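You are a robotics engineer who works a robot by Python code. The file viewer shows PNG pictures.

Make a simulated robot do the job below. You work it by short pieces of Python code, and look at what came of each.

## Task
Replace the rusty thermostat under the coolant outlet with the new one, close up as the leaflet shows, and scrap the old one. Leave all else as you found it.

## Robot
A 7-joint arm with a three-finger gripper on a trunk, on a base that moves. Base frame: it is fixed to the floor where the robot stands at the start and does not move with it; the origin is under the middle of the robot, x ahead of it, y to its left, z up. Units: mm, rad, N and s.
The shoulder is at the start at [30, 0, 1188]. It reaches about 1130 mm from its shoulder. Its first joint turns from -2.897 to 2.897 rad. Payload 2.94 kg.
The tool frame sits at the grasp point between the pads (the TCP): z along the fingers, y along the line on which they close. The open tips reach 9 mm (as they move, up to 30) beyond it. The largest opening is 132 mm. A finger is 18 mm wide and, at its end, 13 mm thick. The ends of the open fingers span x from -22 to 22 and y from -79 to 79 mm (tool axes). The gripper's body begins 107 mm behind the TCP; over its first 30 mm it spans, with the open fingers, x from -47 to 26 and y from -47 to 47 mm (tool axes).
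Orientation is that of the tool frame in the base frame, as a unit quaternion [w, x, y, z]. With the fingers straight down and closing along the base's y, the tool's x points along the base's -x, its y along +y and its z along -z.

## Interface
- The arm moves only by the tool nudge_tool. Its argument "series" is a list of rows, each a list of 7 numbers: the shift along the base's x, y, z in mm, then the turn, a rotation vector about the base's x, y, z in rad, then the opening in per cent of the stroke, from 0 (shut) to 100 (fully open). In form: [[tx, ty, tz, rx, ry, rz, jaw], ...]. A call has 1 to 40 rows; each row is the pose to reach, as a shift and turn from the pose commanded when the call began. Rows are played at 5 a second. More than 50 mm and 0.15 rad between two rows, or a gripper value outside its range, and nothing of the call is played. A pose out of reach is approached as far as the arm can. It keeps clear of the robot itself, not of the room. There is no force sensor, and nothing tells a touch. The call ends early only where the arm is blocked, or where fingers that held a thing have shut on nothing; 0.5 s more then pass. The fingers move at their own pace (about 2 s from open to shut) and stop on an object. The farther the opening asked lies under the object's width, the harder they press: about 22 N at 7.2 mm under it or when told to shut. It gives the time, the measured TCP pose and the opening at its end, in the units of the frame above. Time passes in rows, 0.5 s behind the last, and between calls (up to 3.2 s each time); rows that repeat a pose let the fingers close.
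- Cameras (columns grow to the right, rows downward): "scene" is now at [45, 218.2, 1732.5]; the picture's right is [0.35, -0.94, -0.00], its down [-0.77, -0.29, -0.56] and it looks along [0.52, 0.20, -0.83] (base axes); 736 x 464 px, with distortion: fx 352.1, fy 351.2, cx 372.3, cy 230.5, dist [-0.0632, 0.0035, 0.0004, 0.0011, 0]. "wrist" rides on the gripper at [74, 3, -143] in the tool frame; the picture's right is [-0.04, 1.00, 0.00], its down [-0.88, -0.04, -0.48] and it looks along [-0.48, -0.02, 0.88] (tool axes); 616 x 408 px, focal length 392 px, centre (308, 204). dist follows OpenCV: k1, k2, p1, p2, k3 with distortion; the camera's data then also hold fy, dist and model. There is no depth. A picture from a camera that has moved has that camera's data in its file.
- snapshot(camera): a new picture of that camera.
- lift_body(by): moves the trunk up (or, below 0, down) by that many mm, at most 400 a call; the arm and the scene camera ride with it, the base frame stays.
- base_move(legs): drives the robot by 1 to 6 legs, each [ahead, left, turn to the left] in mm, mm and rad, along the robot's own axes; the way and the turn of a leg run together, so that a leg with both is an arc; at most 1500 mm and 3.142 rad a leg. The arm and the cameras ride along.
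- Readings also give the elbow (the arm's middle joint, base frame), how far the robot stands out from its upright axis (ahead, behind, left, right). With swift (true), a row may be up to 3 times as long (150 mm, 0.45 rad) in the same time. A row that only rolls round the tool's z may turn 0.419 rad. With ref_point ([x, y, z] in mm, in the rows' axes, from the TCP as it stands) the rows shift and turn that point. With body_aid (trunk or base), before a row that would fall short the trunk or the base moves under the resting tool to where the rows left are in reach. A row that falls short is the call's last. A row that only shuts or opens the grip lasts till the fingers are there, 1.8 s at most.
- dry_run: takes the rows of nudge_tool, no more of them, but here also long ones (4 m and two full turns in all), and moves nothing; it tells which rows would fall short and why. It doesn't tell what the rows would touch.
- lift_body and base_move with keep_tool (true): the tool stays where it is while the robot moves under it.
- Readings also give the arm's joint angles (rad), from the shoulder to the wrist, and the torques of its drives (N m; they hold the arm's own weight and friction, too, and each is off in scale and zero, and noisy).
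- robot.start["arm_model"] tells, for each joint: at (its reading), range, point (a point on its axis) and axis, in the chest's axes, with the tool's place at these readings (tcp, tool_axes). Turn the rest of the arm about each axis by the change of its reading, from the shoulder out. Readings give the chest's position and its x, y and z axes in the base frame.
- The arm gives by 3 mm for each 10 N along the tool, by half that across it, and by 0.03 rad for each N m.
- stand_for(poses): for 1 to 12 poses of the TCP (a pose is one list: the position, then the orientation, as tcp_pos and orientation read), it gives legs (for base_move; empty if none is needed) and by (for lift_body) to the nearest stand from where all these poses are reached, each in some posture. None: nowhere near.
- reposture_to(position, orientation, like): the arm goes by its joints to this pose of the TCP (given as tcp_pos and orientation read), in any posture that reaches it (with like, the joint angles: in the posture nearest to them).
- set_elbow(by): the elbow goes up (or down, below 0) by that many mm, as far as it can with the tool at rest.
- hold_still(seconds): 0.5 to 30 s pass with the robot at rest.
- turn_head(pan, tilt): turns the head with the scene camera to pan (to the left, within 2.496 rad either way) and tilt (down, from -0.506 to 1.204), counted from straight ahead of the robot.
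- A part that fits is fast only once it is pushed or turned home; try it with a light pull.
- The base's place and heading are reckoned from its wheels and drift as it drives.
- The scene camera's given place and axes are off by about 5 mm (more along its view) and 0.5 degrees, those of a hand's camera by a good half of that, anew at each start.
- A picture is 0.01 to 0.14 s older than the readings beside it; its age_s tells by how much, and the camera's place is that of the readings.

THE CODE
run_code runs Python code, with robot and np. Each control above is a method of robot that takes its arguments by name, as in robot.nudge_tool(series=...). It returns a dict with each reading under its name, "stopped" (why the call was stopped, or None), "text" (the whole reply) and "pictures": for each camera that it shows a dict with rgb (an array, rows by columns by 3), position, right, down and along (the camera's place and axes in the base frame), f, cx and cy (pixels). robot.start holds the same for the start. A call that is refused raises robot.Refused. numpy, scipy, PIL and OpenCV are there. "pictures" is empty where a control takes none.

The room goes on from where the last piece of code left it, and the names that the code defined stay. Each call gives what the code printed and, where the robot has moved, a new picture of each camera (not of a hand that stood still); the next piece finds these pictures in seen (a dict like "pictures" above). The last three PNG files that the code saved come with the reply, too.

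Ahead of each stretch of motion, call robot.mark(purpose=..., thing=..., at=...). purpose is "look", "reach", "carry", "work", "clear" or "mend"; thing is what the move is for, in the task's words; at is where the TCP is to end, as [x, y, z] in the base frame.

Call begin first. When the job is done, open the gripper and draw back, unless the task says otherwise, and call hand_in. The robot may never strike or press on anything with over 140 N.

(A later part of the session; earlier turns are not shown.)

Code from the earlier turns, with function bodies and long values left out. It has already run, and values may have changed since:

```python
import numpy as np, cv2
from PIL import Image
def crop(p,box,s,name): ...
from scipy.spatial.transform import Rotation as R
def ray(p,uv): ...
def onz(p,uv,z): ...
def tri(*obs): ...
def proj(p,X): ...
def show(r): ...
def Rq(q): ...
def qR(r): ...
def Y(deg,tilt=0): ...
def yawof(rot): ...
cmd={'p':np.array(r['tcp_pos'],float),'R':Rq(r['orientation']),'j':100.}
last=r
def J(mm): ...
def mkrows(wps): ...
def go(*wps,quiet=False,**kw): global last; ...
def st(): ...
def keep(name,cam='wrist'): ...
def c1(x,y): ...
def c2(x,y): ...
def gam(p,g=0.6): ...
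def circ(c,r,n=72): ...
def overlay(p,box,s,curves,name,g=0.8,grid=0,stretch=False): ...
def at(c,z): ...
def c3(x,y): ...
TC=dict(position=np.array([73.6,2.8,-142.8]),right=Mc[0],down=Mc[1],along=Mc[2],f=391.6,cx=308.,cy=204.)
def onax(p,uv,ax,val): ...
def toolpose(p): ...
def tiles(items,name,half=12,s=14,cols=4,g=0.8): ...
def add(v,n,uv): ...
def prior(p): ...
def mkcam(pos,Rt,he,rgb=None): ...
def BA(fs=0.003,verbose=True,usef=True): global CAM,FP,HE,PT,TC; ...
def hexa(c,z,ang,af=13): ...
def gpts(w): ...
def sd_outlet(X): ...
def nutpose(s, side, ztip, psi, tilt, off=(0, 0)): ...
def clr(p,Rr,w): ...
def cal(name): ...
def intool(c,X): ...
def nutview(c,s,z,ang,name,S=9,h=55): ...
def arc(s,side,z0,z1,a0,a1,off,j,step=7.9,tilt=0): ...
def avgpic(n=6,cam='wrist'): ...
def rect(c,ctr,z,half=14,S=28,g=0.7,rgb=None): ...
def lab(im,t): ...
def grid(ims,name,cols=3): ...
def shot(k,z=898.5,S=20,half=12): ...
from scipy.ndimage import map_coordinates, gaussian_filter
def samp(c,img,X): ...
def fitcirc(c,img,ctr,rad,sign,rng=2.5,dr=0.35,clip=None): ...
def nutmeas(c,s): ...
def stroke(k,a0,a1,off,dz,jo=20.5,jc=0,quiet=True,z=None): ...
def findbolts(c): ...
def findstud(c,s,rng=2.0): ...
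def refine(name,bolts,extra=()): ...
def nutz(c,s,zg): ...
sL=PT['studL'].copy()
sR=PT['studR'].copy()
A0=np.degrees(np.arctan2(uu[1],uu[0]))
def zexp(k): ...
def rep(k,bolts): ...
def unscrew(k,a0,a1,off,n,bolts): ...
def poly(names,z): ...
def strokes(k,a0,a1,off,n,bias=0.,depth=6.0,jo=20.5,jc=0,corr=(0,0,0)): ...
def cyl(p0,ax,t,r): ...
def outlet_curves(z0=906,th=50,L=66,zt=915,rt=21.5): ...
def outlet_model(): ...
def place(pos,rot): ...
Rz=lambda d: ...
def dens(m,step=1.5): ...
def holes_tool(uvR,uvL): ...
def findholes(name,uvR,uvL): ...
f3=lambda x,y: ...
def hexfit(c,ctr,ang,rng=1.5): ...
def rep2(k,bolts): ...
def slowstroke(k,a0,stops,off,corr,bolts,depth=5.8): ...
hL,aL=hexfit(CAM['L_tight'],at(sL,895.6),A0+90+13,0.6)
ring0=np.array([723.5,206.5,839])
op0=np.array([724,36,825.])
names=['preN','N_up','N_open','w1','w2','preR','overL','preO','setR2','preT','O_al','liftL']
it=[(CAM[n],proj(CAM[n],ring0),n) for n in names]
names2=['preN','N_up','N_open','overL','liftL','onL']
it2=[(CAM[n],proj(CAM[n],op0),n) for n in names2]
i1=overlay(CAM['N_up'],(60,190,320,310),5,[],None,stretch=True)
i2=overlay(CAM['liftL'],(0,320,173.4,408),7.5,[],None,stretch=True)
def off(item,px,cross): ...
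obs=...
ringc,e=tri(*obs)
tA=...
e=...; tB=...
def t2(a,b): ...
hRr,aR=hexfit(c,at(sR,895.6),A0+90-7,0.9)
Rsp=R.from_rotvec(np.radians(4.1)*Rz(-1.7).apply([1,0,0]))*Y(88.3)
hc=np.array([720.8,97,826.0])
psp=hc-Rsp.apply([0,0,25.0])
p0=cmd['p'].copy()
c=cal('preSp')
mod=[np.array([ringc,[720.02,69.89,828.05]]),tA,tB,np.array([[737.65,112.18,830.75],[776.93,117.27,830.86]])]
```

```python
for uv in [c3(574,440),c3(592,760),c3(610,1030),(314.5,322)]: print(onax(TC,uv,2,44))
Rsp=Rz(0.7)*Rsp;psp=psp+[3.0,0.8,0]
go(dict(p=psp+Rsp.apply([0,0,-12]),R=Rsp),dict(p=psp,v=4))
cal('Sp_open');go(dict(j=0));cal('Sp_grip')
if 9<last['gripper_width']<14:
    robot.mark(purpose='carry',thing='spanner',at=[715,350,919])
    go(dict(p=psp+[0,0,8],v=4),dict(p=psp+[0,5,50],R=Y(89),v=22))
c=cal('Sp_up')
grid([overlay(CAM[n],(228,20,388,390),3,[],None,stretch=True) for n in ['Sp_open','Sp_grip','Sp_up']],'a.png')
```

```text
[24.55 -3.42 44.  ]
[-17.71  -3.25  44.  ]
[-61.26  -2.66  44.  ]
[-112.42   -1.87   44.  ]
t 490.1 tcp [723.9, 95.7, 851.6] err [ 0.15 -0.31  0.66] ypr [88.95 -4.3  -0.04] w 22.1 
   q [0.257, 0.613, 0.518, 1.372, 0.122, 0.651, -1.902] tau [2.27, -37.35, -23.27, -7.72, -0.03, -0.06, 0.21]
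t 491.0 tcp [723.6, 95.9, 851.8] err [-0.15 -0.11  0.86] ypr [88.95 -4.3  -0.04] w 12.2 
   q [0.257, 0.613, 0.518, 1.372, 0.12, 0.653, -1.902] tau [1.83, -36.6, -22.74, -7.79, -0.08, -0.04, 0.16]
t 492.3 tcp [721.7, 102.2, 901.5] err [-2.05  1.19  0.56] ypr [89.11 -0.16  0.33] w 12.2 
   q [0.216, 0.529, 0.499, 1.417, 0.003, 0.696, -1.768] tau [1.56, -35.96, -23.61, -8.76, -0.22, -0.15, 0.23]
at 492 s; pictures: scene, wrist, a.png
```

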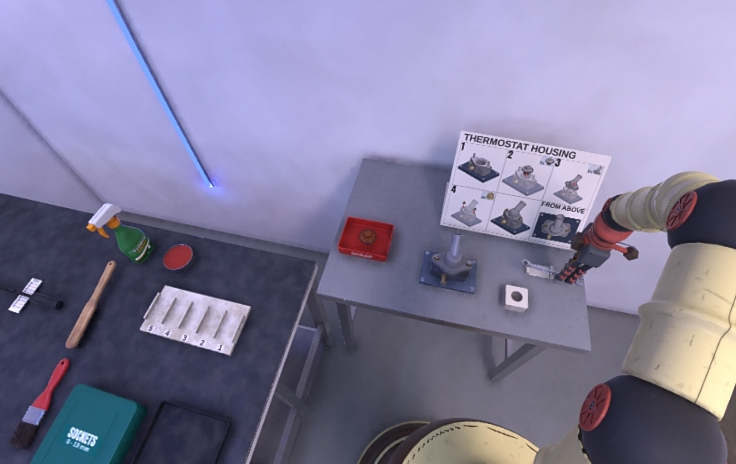

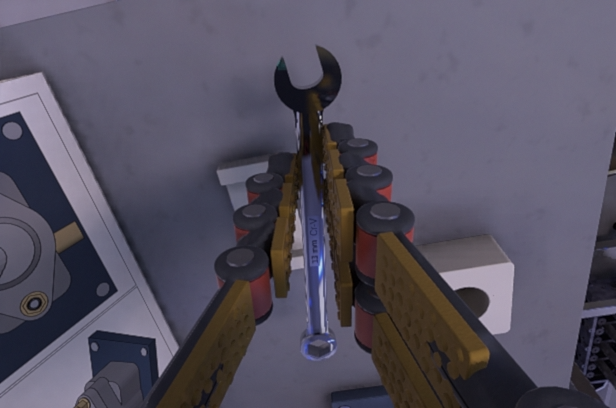

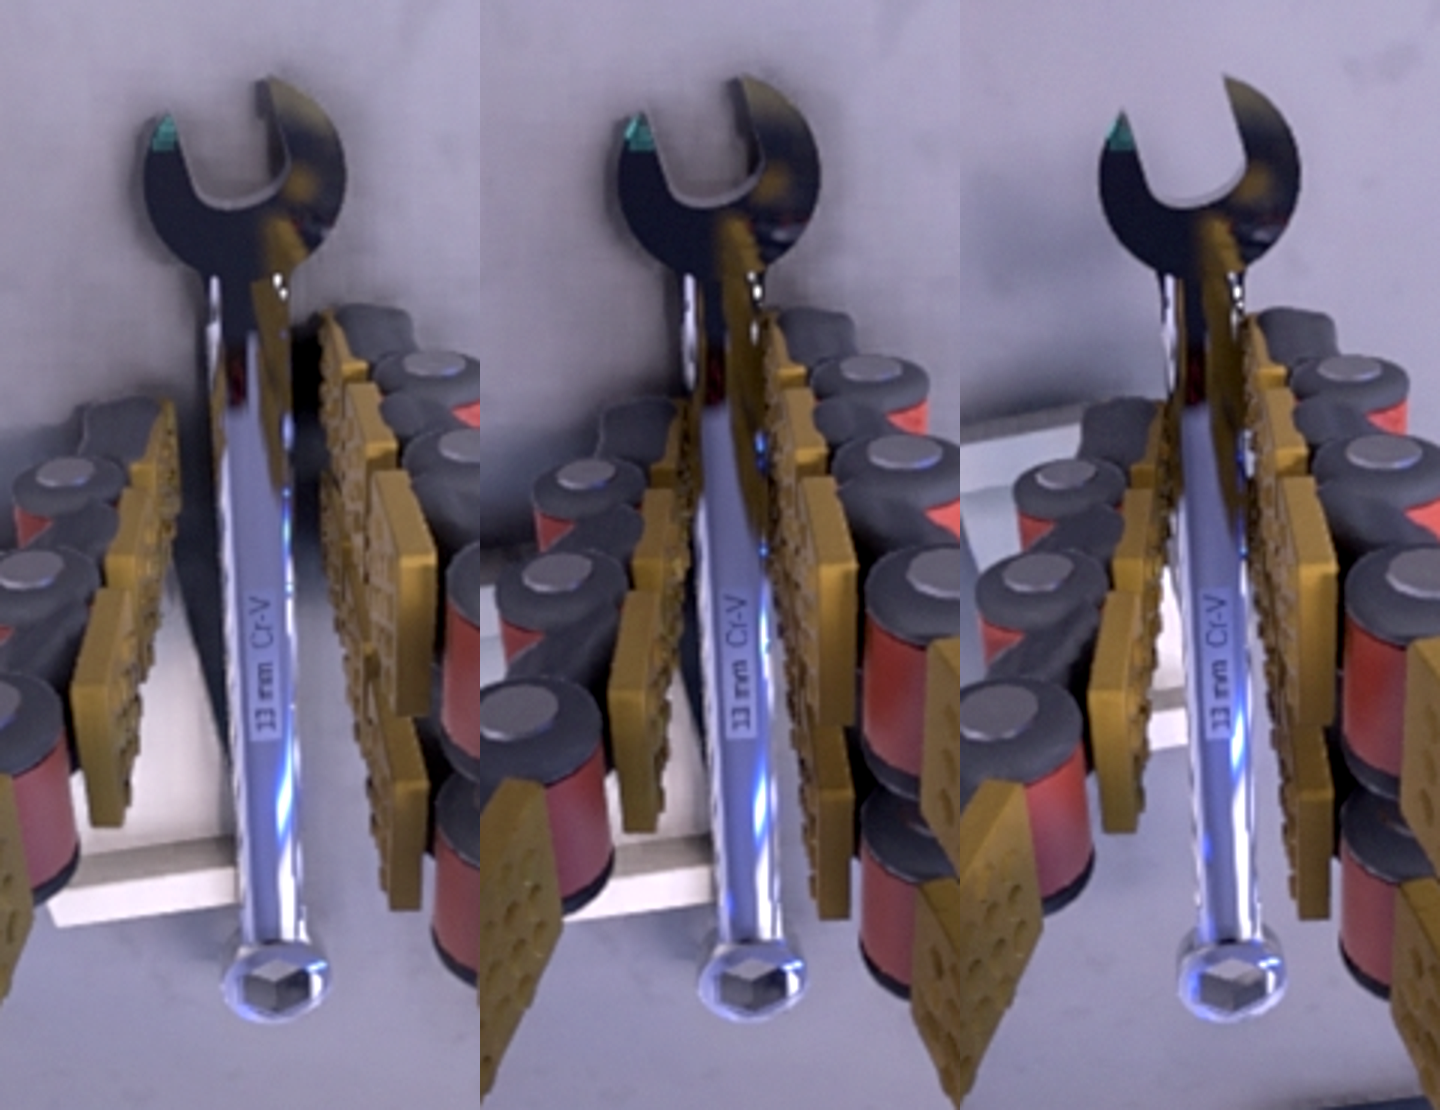

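```python
f=lambda x,y: onax(TC,(228+(x-960)/3-.5,20+y/3-.5),2,22.2)
a,b,a2,b2,bt=f(1122,107),f(1225,74),f(1148,188),f(1247,162),f(1203,207)
print(a,b,a2,b2,bt,np.linalg.norm(a-b),np.linalg.norm(a2-b2),intool(CAM['Sp_grip'],tA),intool(CAM['Sp_grip'],tB))
jd=(a+b-a2-b2);jd/=np.linalg.norm(jd);ja=np.degrees(np.arctan2(jd[1],jd[0]));print(ja,((a+b)/2-bt)@jd)
ja=-15.;jd=np.array([np.cos(np.radians(ja)),np.sin(np.radians(ja)),0])
mid=(a+b+a2+b2)/4;jc=mid+jd*((bt-mid)@jd+8.3);jc[2]=25.7;print(jc)
def sppose(s,psi,back=0,z=893.3,corr=(0,0,0)):
    Rr=Y(psi);return at(s,z)+corr-Rr.apply(jc+jd*back),Rr
def jawaz(psi): v=Y(psi).apply(jd);return np.degrees(np.arctan2(v[1],v[0]))
print(jawaz(0))
psiR=(A0+aR-jawaz(0)+30)%60-30;psiL=(A0+aL-jawaz(0)+30)%60+30;print(psiR,psiL)
for s_,ps in ((sR,psiR),(sL,psiL)): print([round(clr(*sppose(s_,ps-k),12.2),1) for k in (0,15,30)],sppose(s_,ps,22)[0]+Y(ps).apply([-122,0,30]))
p,Rr=sppose(sR,psiR,20)
W=[dict(p=[722,200,925],R=Y(45)),dict(p=[724,300,935],R=Y(0)),dict(p=p+[0,0,8],R=Rr,v=20),dict(p=p,v=8)]
print(p,robot.dry_run(series=mkrows(W)[0])['text'])
print('leaflet',tri((CAM['O_pre'],(166,119)),(CAM['O_down'],(154,129)),(CAM['O3_up'],(151,45))),tri((CAM['O_pre'],(74,308)),(CAM['O_down'],(44,345)),(CAM['O3_up'],(58,196))))
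```

```text
[52.02 -9.26 22.2 ] [55.44  4.29 22.2 ] [41.62 -6.54 22.2 ] [44.41  6.85 22.2 ] [38.79  0.74 22.2 ] 13.970651250671933 13.673286509231183 [54.16  5.15 20.88] [51.61 -8.47 20.71]
-13.827147987510271 15.276353225741529
[46.97 -0.79 25.7 ]
-165.00000000000003
22.552712634145735 40.415403553498265
[np.float64(-10.0), np.float64(2.4), np.float64(11.3)] [831.82 441.36 889.  ]
[np.float64(27.8), np.float64(16.2), np.float64(5.8)] [786.99 580.05 889.  ]
[717.57 393.35 919.  ] every row is in reach
leaflet (array([810.46, 471.34, 816.81]), [0.51, 0.56, 0.17]) (array([871.82, 456.26, 918.07]), [0.5, 0.36, 0.45])
at 492 s; pictures: scene, wrist
```

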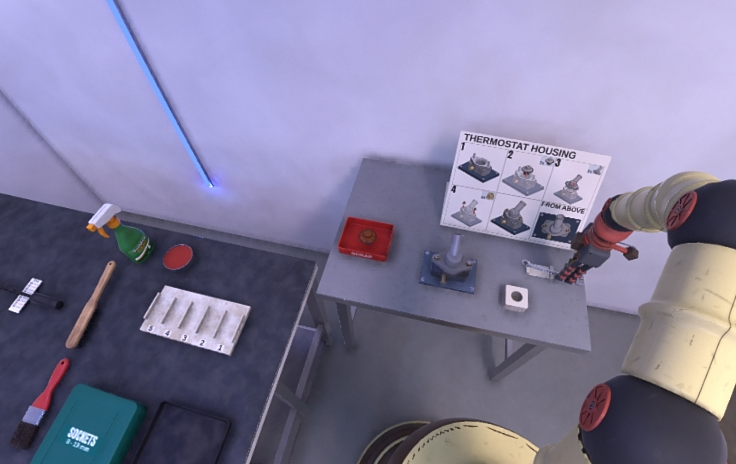

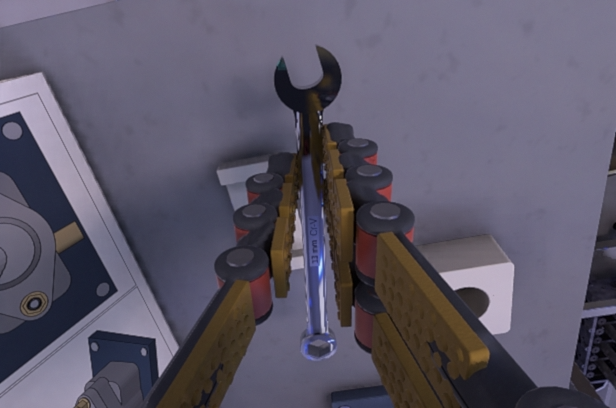

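```python
ja=-14.6;jd=np.array([np.cos(np.radians(ja)),np.sin(np.radians(ja)),0])
psiR=A0-8.1-jawaz(0)-180;psiL=A0+9.8-jawaz(0)-120;print(psiR,psiL)
for s_,ps in ((sR,psiR),(sL,psiL)): print([round(clr(*sppose(s_,ps-k),12.2),1) for k in (0,15,30)])
corrS=np.array([0,1.0,0]);zj=892.8
p,Rr=sppose(sR,psiR,19,zj,corrS);print(p)
robot.mark(purpose='carry',thing='spanner',at=sppose(sR,psiR,0,zj,corrS)[0].tolist())
go(dict(p=[722,200,925],R=Y(45)),dict(p=[724,300,932],R=Y(2)),dict(p=p+[0,0,6],R=Rr,v=20),dict(p=p,v=8))
def jawview(name,s_,ang,S=6):
    c=CAM[name];n=np.array([-jd[1],jd[0],0]);j0=jc*[1,1,0]+[0,0,22.2]
    lines=[c['tcp']+c['R'].apply([j0+n*k*6.9,j0+n*k*6.9+jd*32]) for k in (1,-1)]
    return overlay(c,(238,0,378,130),S,lines+[circ(s_,3),hexa(s_,895.6,ang)],None,stretch=True,g=.7)
c=cal('spR0');print(intool(c,at(sR,895.6))-jc)
grid([jawview('spR0',sR,aR,8)],'a.png')
```

```text
-14.880712083620693 63.01928791637931
[np.float64(14.8), np.float64(23.2), np.float64(32.5)]
[np.float64(45.1), np.float64(33.8), np.float64(22.0)]
[723.24 352.02 918.5 ]
t 496.6 tcp [723.7, 350.7, 919.6] err [ 0.46 -1.32  1.1 ] ypr [-14.7    0.14   0.21] w 12.2 
   q [-0.183, 0.494, 0.496, 1.431, 0.007, 0.714, 0.438] tau [1.66, -35.65, -23.8, -8.89, -0.17, -0.02, 0.18]
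[18.91 -4.94 -2.38]
at 497 s; pictures: scene, wrist, a.png
```

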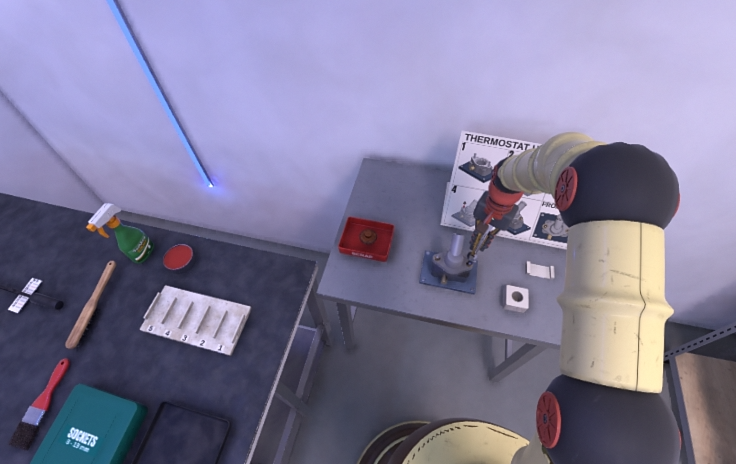

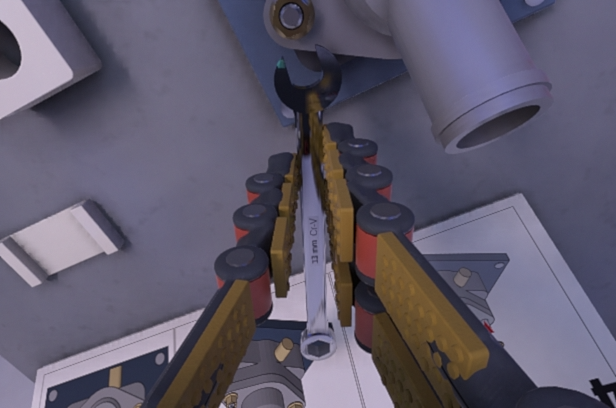

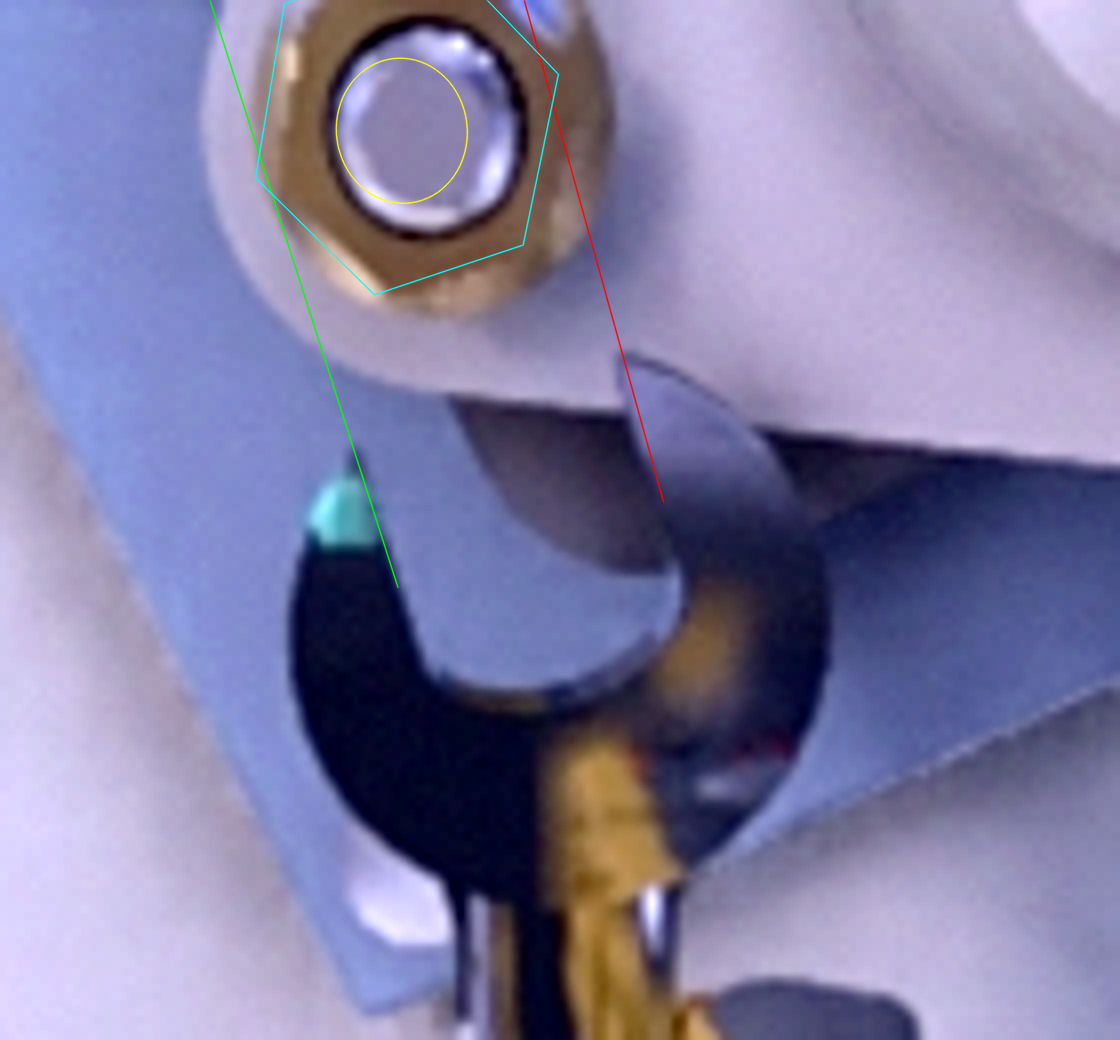

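```python
def nut_in_tool(name,s_):
    c=CAM[name];rgb=np.asarray(c['rgb'],float)
    X,q=fitcirc(c,rgb[...,0]-0.6*rgb[...,2],at(s_,895.6),4.6,-1,rng=2.1)
    t=intool(c,X);n=np.array([-jd[1],jd[0],0])
    print(name,'ahead %.2f lateral %.2f z %.1f q %.1f'%((t-jc)@jd,(t-jc)@n,t[2],q));return X,t
X,t=nut_in_tool('spR0',sR)
n=np.array([-jd[1],jd[0],0]);fw=cmd['R'].apply(jd);lat=cmd['R'].apply(n)*((t-jc)@n);dist=(t-jc)@jd
p0=cmd['p']+lat
go(dict(p=p0+fw*4),dict(p=p0+fw*11,v=2))
c=cal('spR1');X,t=nut_in_tool('spR1',sR)
grid([jawview('spR1',at(X,900),aR,7)],'a.png')
```

```text
spR0 ahead 19.05 lateral 0.86 z 23.3 q 3.2
t 498.0 tcp [711.1, 350.6, 918.4] err [-1.14 -2.34 -0.1 ] ypr [-14.7    0.14   0.21] w 12.2 
   q [-0.188, 0.469, 0.51, 1.463, 0.007, 0.696, 0.445] tau [2.09, -34.73, -24.2, -8.53, -0.12, -0.06, 0.09]
spR1 ahead 6.99 lateral -0.31 z 22.9 q 2.3
at 498 s; pictures: scene, wrist, a.png
```

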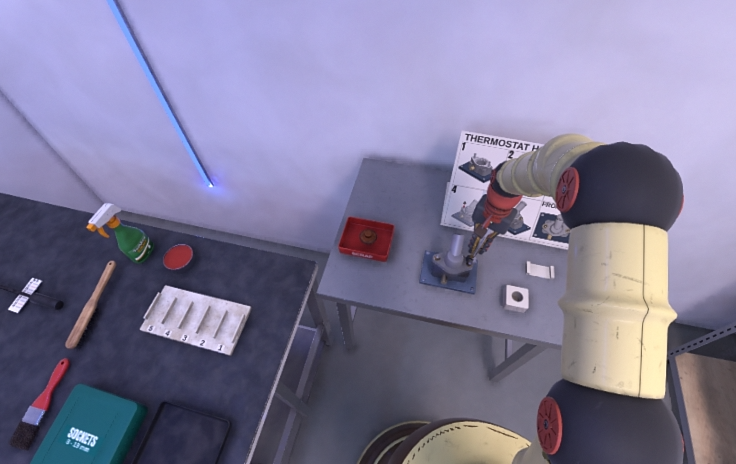

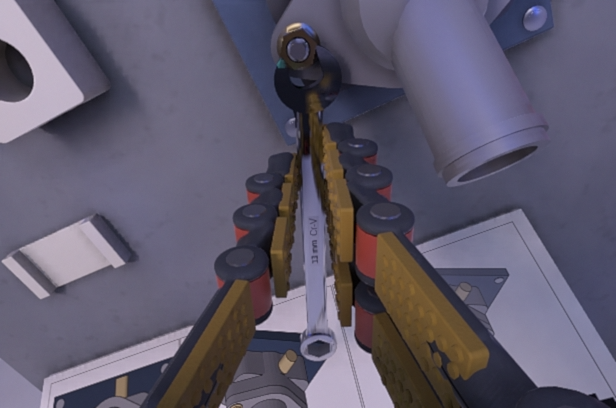

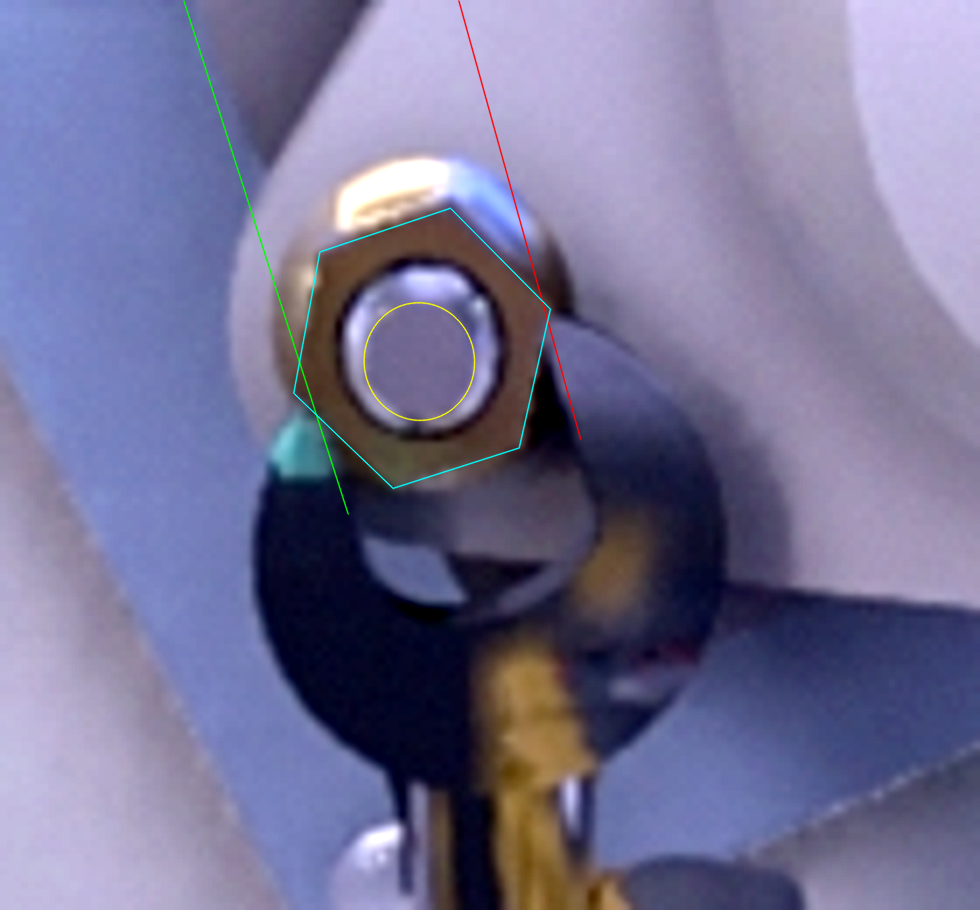

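```python
go(dict(p=cmd['p']+fw*6.5+cmd['R'].apply(n)*-0.2,v=1.7))
c=cal('spR2');X,t=nut_in_tool('spR2',sR)
grid([jawview('spR2',at(X,900),aR,7)],'a.png')
```

```text
t 499.0 tcp [707.8, 352.7, 918.4] err [ 2.06 -0.07 -0.1 ] ypr [-14.59  -0.3    0.38] w 12.2 
   q [-0.19, 0.454, 0.517, 1.478, 0.007, 0.679, 0.447] tau [1.36, -34.41, -21.74, -6.42, -0.1, 0.97, 0.09]
spR2 ahead 4.36 lateral -0.95 z 22.8 q 1.9
at 499 s; pictures: scene, wrist, a.png
```

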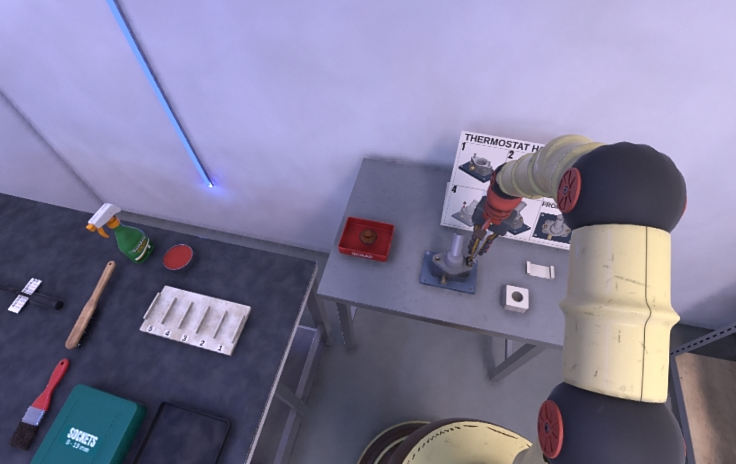

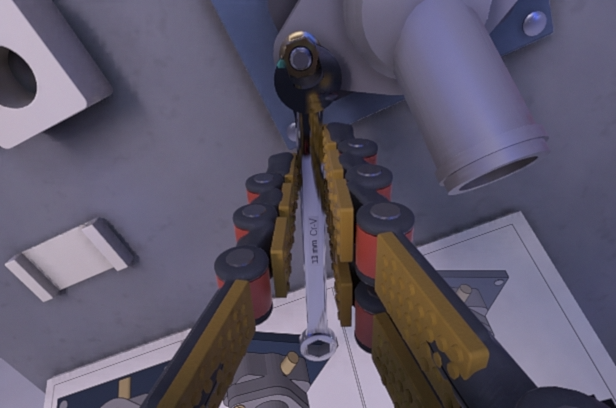

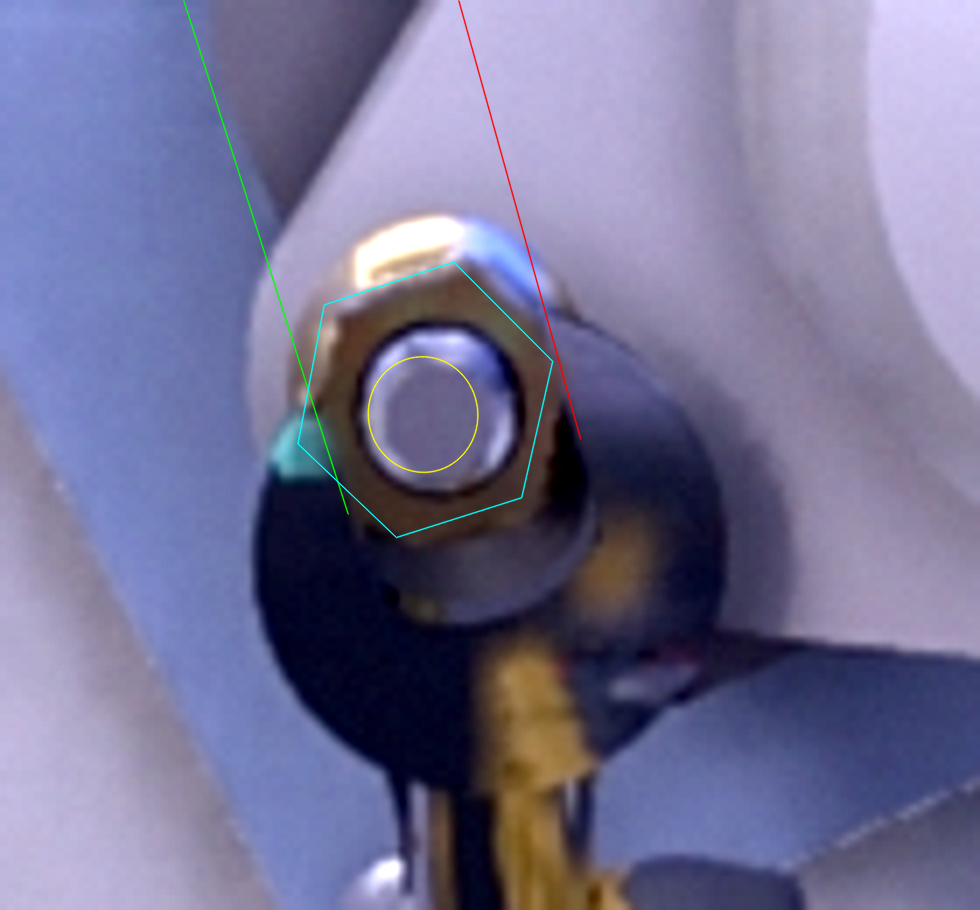

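```python
def swing(piv,deg,step=3.):
    k=int(np.ceil(abs(deg)/step));p0,R0_=cmd['p'].copy(),cmd['R']
    return [dict(p=piv+Rz(deg*i/k).apply(p0-piv),R=Rz(deg*i/k)*R0_) for i in range(1,k+1)]
piv=cmd['p']+cmd['R'].apply(jc+jd*2.5)
robot.mark(purpose='work',thing='right nut of the coolant outlet',at=swing(piv,-18)[-1]['p'].tolist())
ims=[lab(rect(CAM['spR2'],sR,895.6,half=20,S=12),'0')]
for i in (1,2):
    r=go(*swing(piv,-6));cal('spRt%d'%i);ims.append(lab(rect(CAM['spRt%d'%i],sR,895.6,half=20,S=12),str(-6*i)))
    if r['joint torques'][6]>0.7 or abs(r['joint torques'][4]+.2)>2.5: break
grid(ims,'a.png')
```

```text
t 499.7 tcp [705.7, 346.9, 918.6] err [ 1.41 -0.9   0.1 ] ypr [-20.15  -0.37   0.53] w 12.2 
   q [-0.183, 0.445, 0.522, 1.489, 0.009, 0.67, 0.536] tau [1.34, -34.75, -20.8, -6.1, -0.28, 1.42, 0.36]
t 500.6 tcp [703.9, 342.8, 918.2] err [ 1.56 -0.21 -0.3 ] ypr [-26.35  -0.59   0.49] w 12.2 
   q [-0.178, 0.436, 0.525, 1.497, 0.002, 0.663, 0.642] tau [2.58, -34.84, -21.02, -4.88, -0.25, 2.1, 0.38]
at 501 s; pictures: scene, wrist, a.png
```

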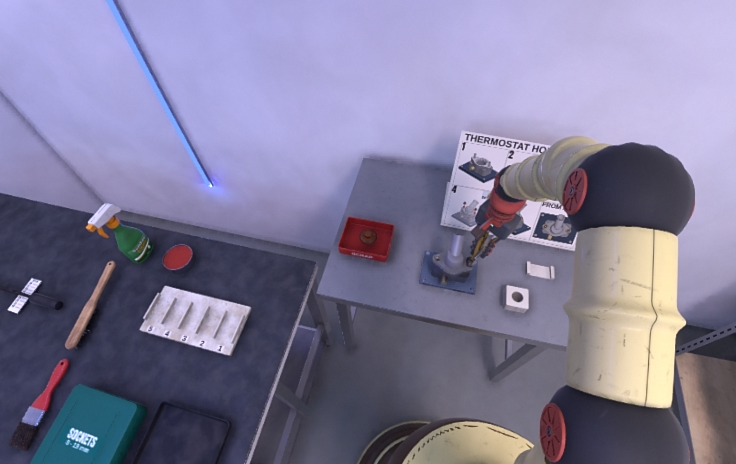

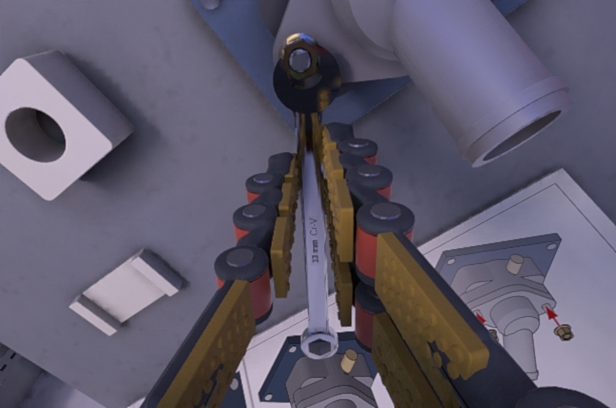

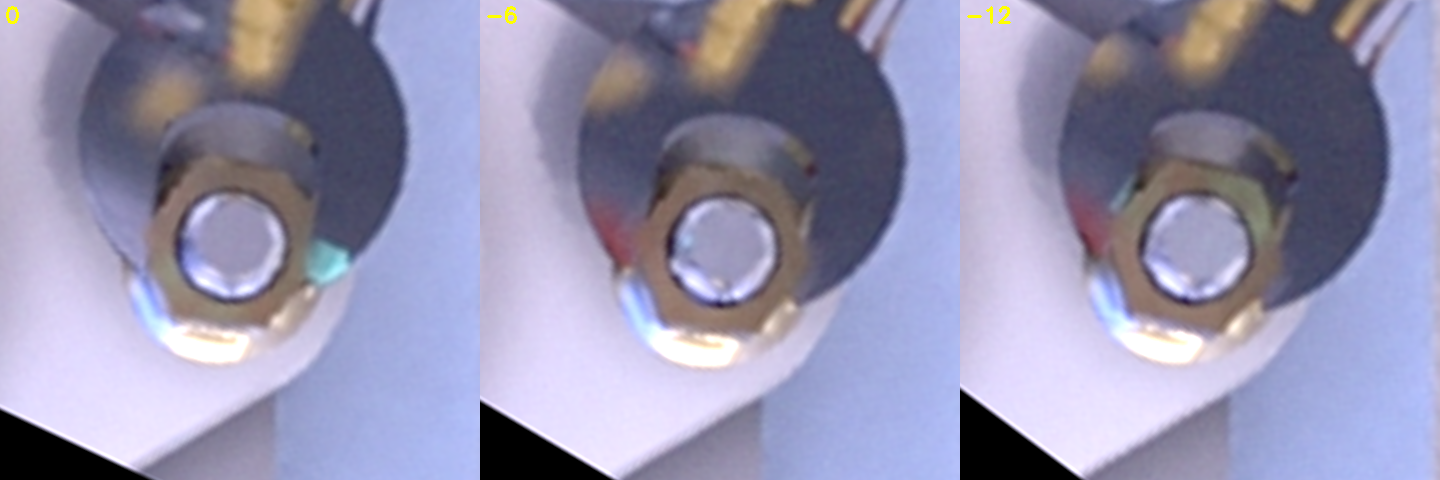

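```python
def nutang(name,s_,guess):
    c=CAM[name];X,q=fitcirc(c,np.asarray(c['rgb'],float)[...,2],at(s_,896.5),4.0,1,rng=2.1)
    rgb=np.asarray(c['rgb'],float);X=at(X,895.6);A=np.arange(guess-20,guess+12,.5);S=[]
    for a in A:
        v=0
        for k in range(6):
            b=np.radians(A0+90+a+30+60*k);nn=np.array([np.cos(b),np.sin(b),0]);tt=np.array([-nn[1],nn[0],0])
            v+=max(np.sqrt(np.abs(samp(c,rgb[...,2],X+nn*(r_-.25)+np.outer(np.linspace(-3.3,3.3,15),tt))-samp(c,rgb[...,2],X+nn*(r_+.25)+np.outer(np.linspace(-3.3,3.3,15),tt)))).mean() for r_ in (6.2,6.35,6.5,6.65,6.8))
        S.append(v)
    return A[int(np.argmax(gaussian_filter(np.array(S),2)))]
print([nutang(k,sR,-10) for k in ['spR1','spR2','spRt1','spRt2']])
piv=cmd['p']+cmd['R'].apply(jc+jd*2.5)
W=swing(piv,-6)
for w in W: w['p']=w['p']-0.5*w['R'].apply(jd)
r=go(*W);cal('spRt3');ims.append(lab(rect(CAM['spRt3'],sR,895.6,half=20,S=12),'-18'));print(nutang('spRt3',sR,-15))
grid([lab(rect(CAM[k],sR,895.6,half=14,S=18),k) for k in ['spR1','spRt2','spRt3']],'a.png')
```

```text
[np.float64(-7.0), np.float64(-11.0), np.float64(-13.0), np.float64(-16.5)]
t 501.3 tcp [701.6, 339.2, 918.1] err [ 1.24  0.9  -0.4 ] ypr [-32.05  -0.63   0.3 ] w 12.2 
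   q [-0.173, 0.431, 0.527, 1.503, -0.005, 0.66, 0.742] tau [1.31, -34.01, -20.78, -5.29, 0.06, 1.74, 0.58]
-25.5
at 501 s; pictures: scene, wrist, a.png
```

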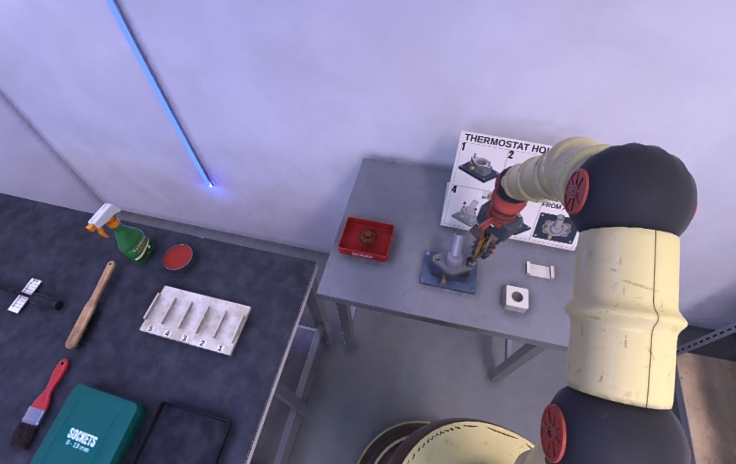

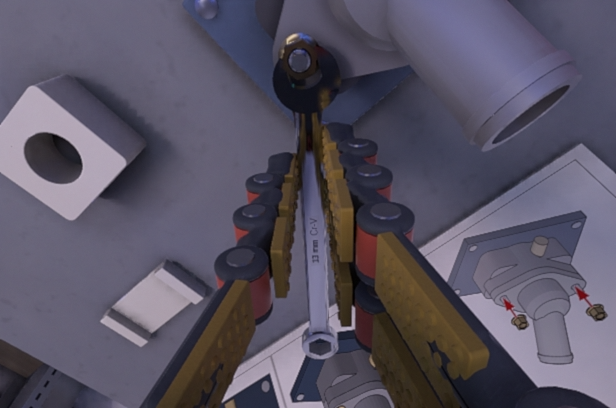

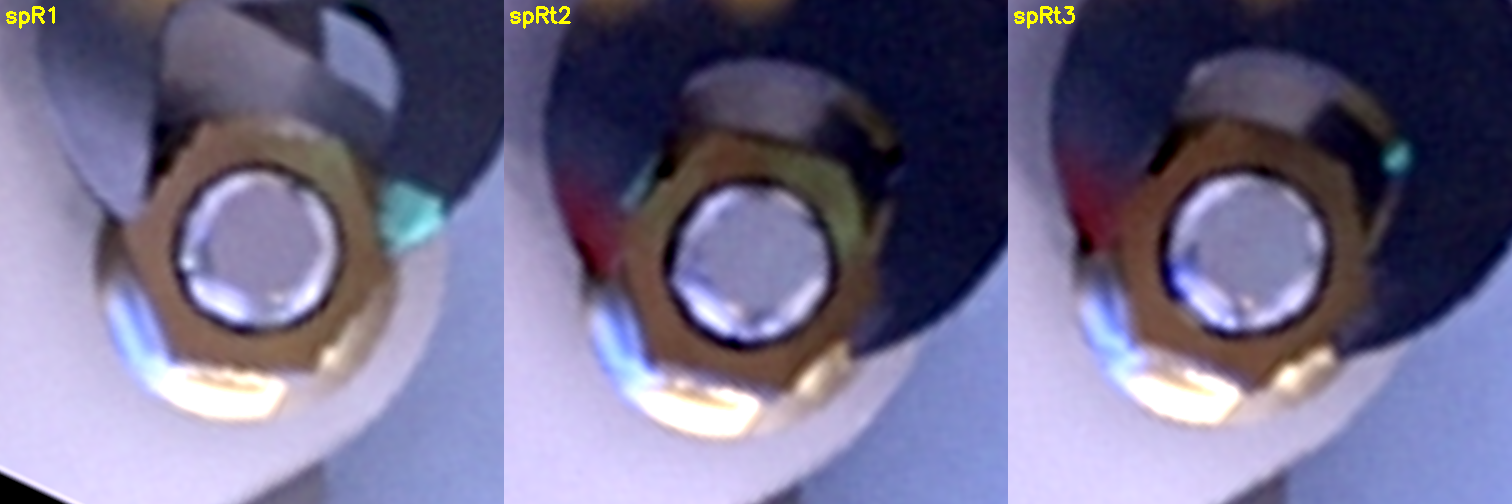

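```python
piv=cmd['p']+cmd['R'].apply(jc+jd*3.0)
W=swing(piv,4.5)
for w in W: w['p']=w['p']-1.0*w['R'].apply(jd)
pe=W[-1]['p']-15*W[-1]['R'].apply(jd)
robot.mark(purpose='clear',thing='right nut of the coolant outlet',at=pe.tolist())
go(*W,dict(p=pe,v=4));cal('spR_off');print(nutang('spR_off',sR,-18))
p,Rr=sppose(sL,psiL,19,zj,corrS);print(p)
robot.mark(purpose='carry',thing='spanner',at=sppose(sL,psiL,4,zj,corrS)[0].tolist())
go(dict(p=[720,336,965]),dict(p=[714,375,1002],R=Y(-10)),dict(p=[700,460,1002],R=Y(35)),dict(p=p+[8,-5,46],R=Y(58)),dict(p=p+[0,0,8],R=Rr,v=20),dict(p=p,v=8))
c=cal('spL0');X,t=nut_in_tool('spL0',sL)
grid([jawview('spL0',at(X,900),aL,7)],'a.png')
grid([lab(rect(CAM[k],sR,895.6,half=14,S=18),k) for k in ['spR0','spR_off']],'b.png')
```

```text
t 502.9 tcp [717.3, 336.2, 918.9] err [-0.49 -1.72  0.4 ] ypr [-28.6    0.03   0.11] w 12.2 
   q [-0.164, 0.476, 0.506, 1.45, 0.003, 0.702, 0.665] tau [1.7, -36.62, -23.2, -8.44, -0.26, -0.15, 0.24]
-20.0
[671.04 513.56 918.5 ]
t 506.7 tcp [670.6, 512.7, 919.0] err [-0.44 -0.86  0.5 ] ypr [62.93 -0.1  -0.06] w 12.2 
   q [-0.459, 0.492, 0.503, 1.424, 0.002, 0.714, -0.634] tau [1.29, -35.48, -24.03, -9.08, -0.27, -0.05, 0.22]
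spL0 ahead 19.12 lateral -0.91 z 23.4 q 2.8
at 507 s; pictures: scene, wrist, a.png, b.png
```

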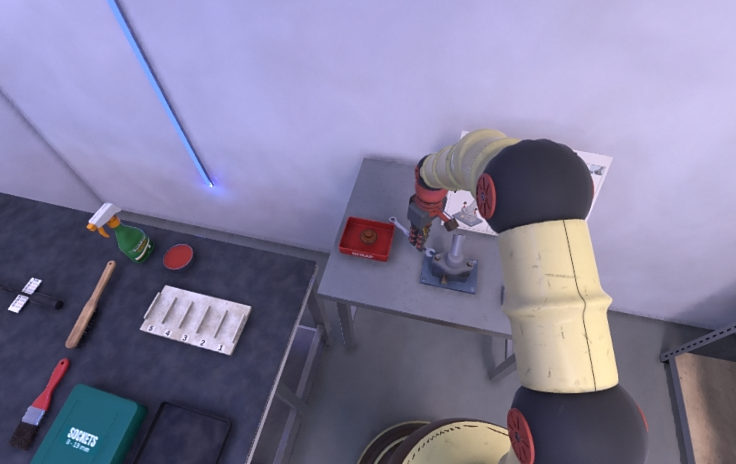

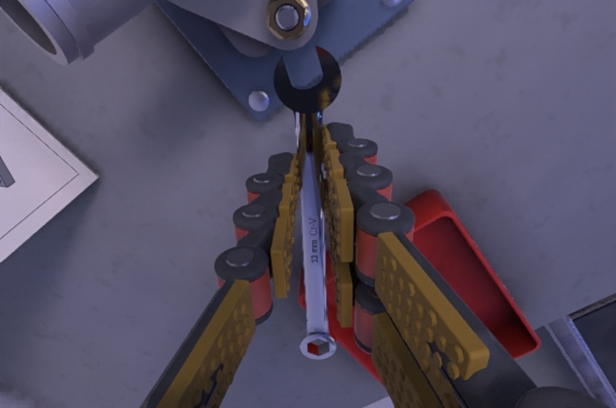

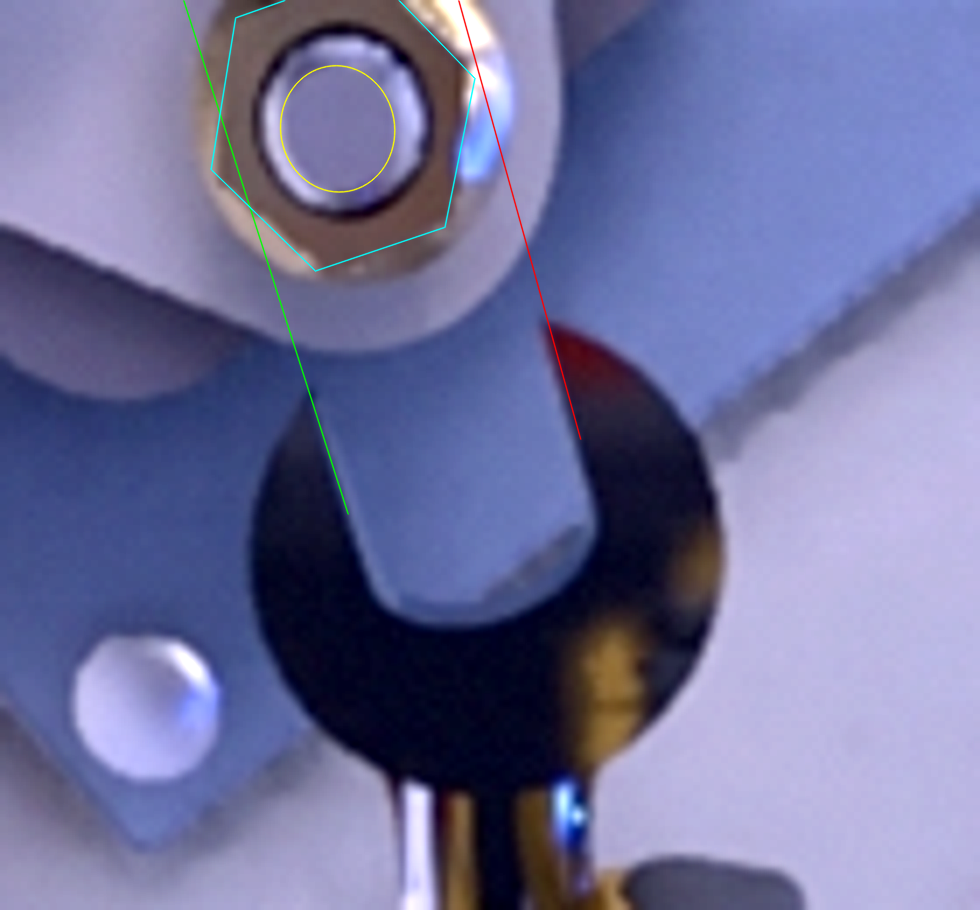

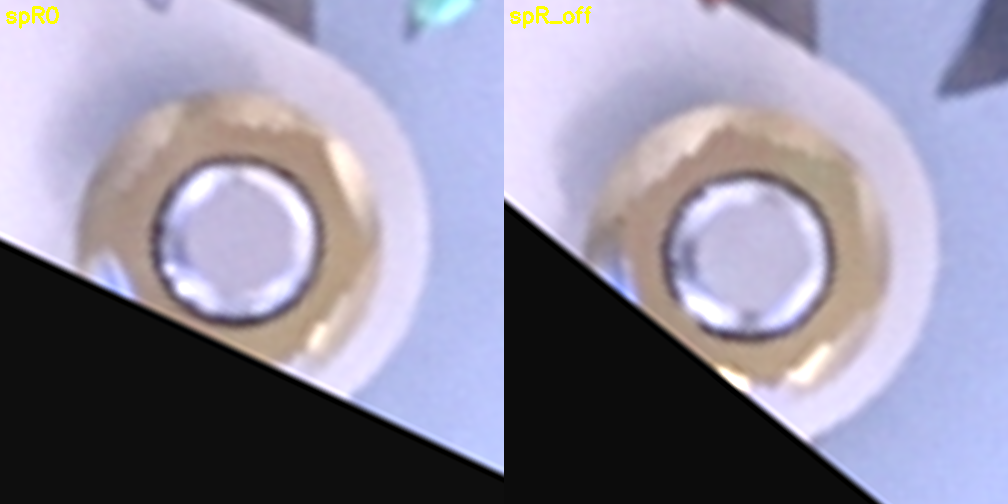

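```python
fw=cmd['R'].apply(jd);p0=cmd['p']+cmd['R'].apply(n)*((t-jc)@n)
go(dict(p=p0+fw*4),dict(p=p0+fw*17,v=2.2))
c=cal('spL1');X,t=nut_in_tool('spL1',sL)
grid([jawview('spL1',at(X,900),aL,7)],'a.png')
```

```text
t 508.3 tcp [667.4, 497.1, 920.0] err [-0.88  0.34  1.5 ] ypr [62.52 -0.43  0.27] w 12.2 
   q [-0.433, 0.469, 0.515, 1.449, 0.016, 0.696, -0.667] tau [6.58, -34.9, -21.78, -7.04, -2.44, 0.47, 0.1]
spL1 ahead 3.84 lateral 0.92 z 23.6 q 1.9
at 508 s; pictures: scene, wrist, a.png
```

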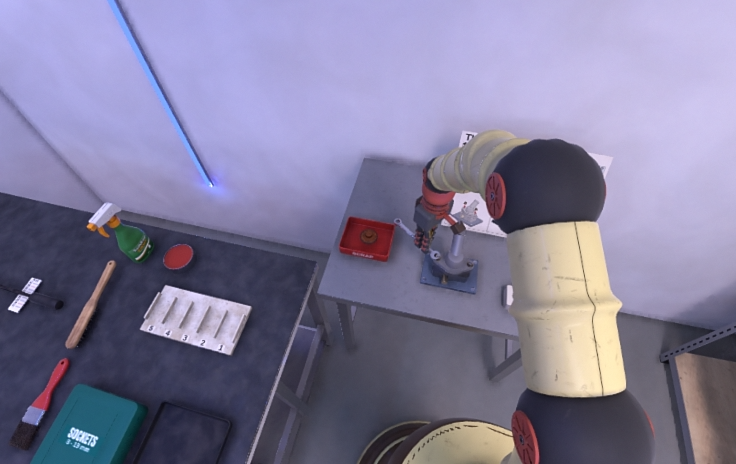

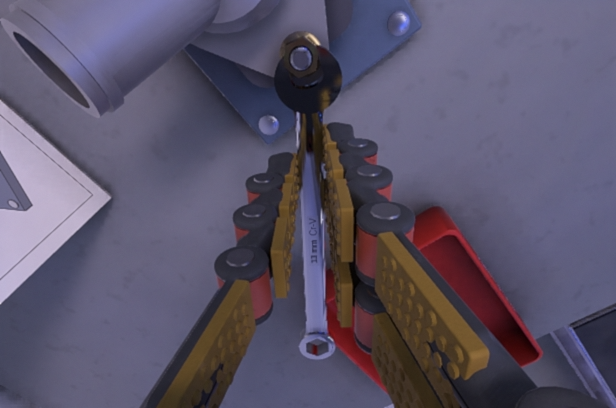

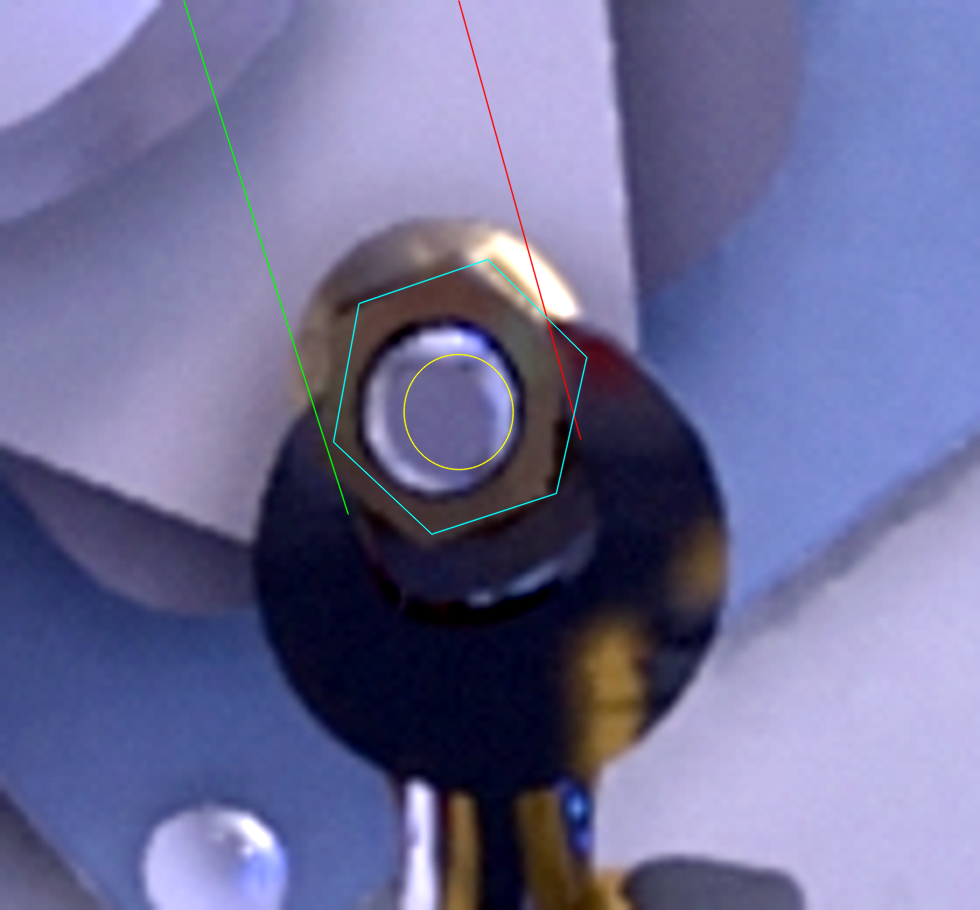

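```python
piv=cmd['p']+cmd['R'].apply(jc+jd*2.8)
robot.mark(purpose='work',thing='left nut of the coolant outlet',at=swing(piv,-17)[-1]['p'].tolist())
W=swing(piv,-12)
for w in W: w['p']=w['p']-0.4*w['R'].apply(jd)
r=go(*W);cal('spLt1')
if r['joint torques'][6]<0.75: r=go(*swing(piv,-5))
cal('spLt2')
print([nutang(k,sL,g) for k,g in [('spL1',10),('spLt1',5),('spLt2',2)]])
grid([lab(rect(CAM[k],sL,895.6,half=14,S=18),k) for k in ['spL1','spLt1','spLt2']],'a.png')
```

```text
t 509.5 tcp [676.8, 492.1, 919.6] err [-0.53  0.36  1.1 ] ypr [51.18 -0.25  0.26] w 12.2 
   q [-0.419, 0.485, 0.508, 1.431, 0.012, 0.712, -0.478] tau [7.42, -35.6, -24.45, -9.14, -2.15, 0.18, 0.32]
t 510.1 tcp [679.3, 489.6, 919.8] err [-1.39  0.65  1.3 ] ypr [46.67 -0.2   0.17] w 12.2 
   q [-0.414, 0.489, 0.506, 1.426, 0.014, 0.714, -0.405] tau [7.8, -36.44, -22.81, -7.78, -2.29, 0.1, 0.38]
[np.float64(16.0), np.float64(4.0), np.float64(-1.0)]
at 510 s; pictures: scene, wrist, a.png
```

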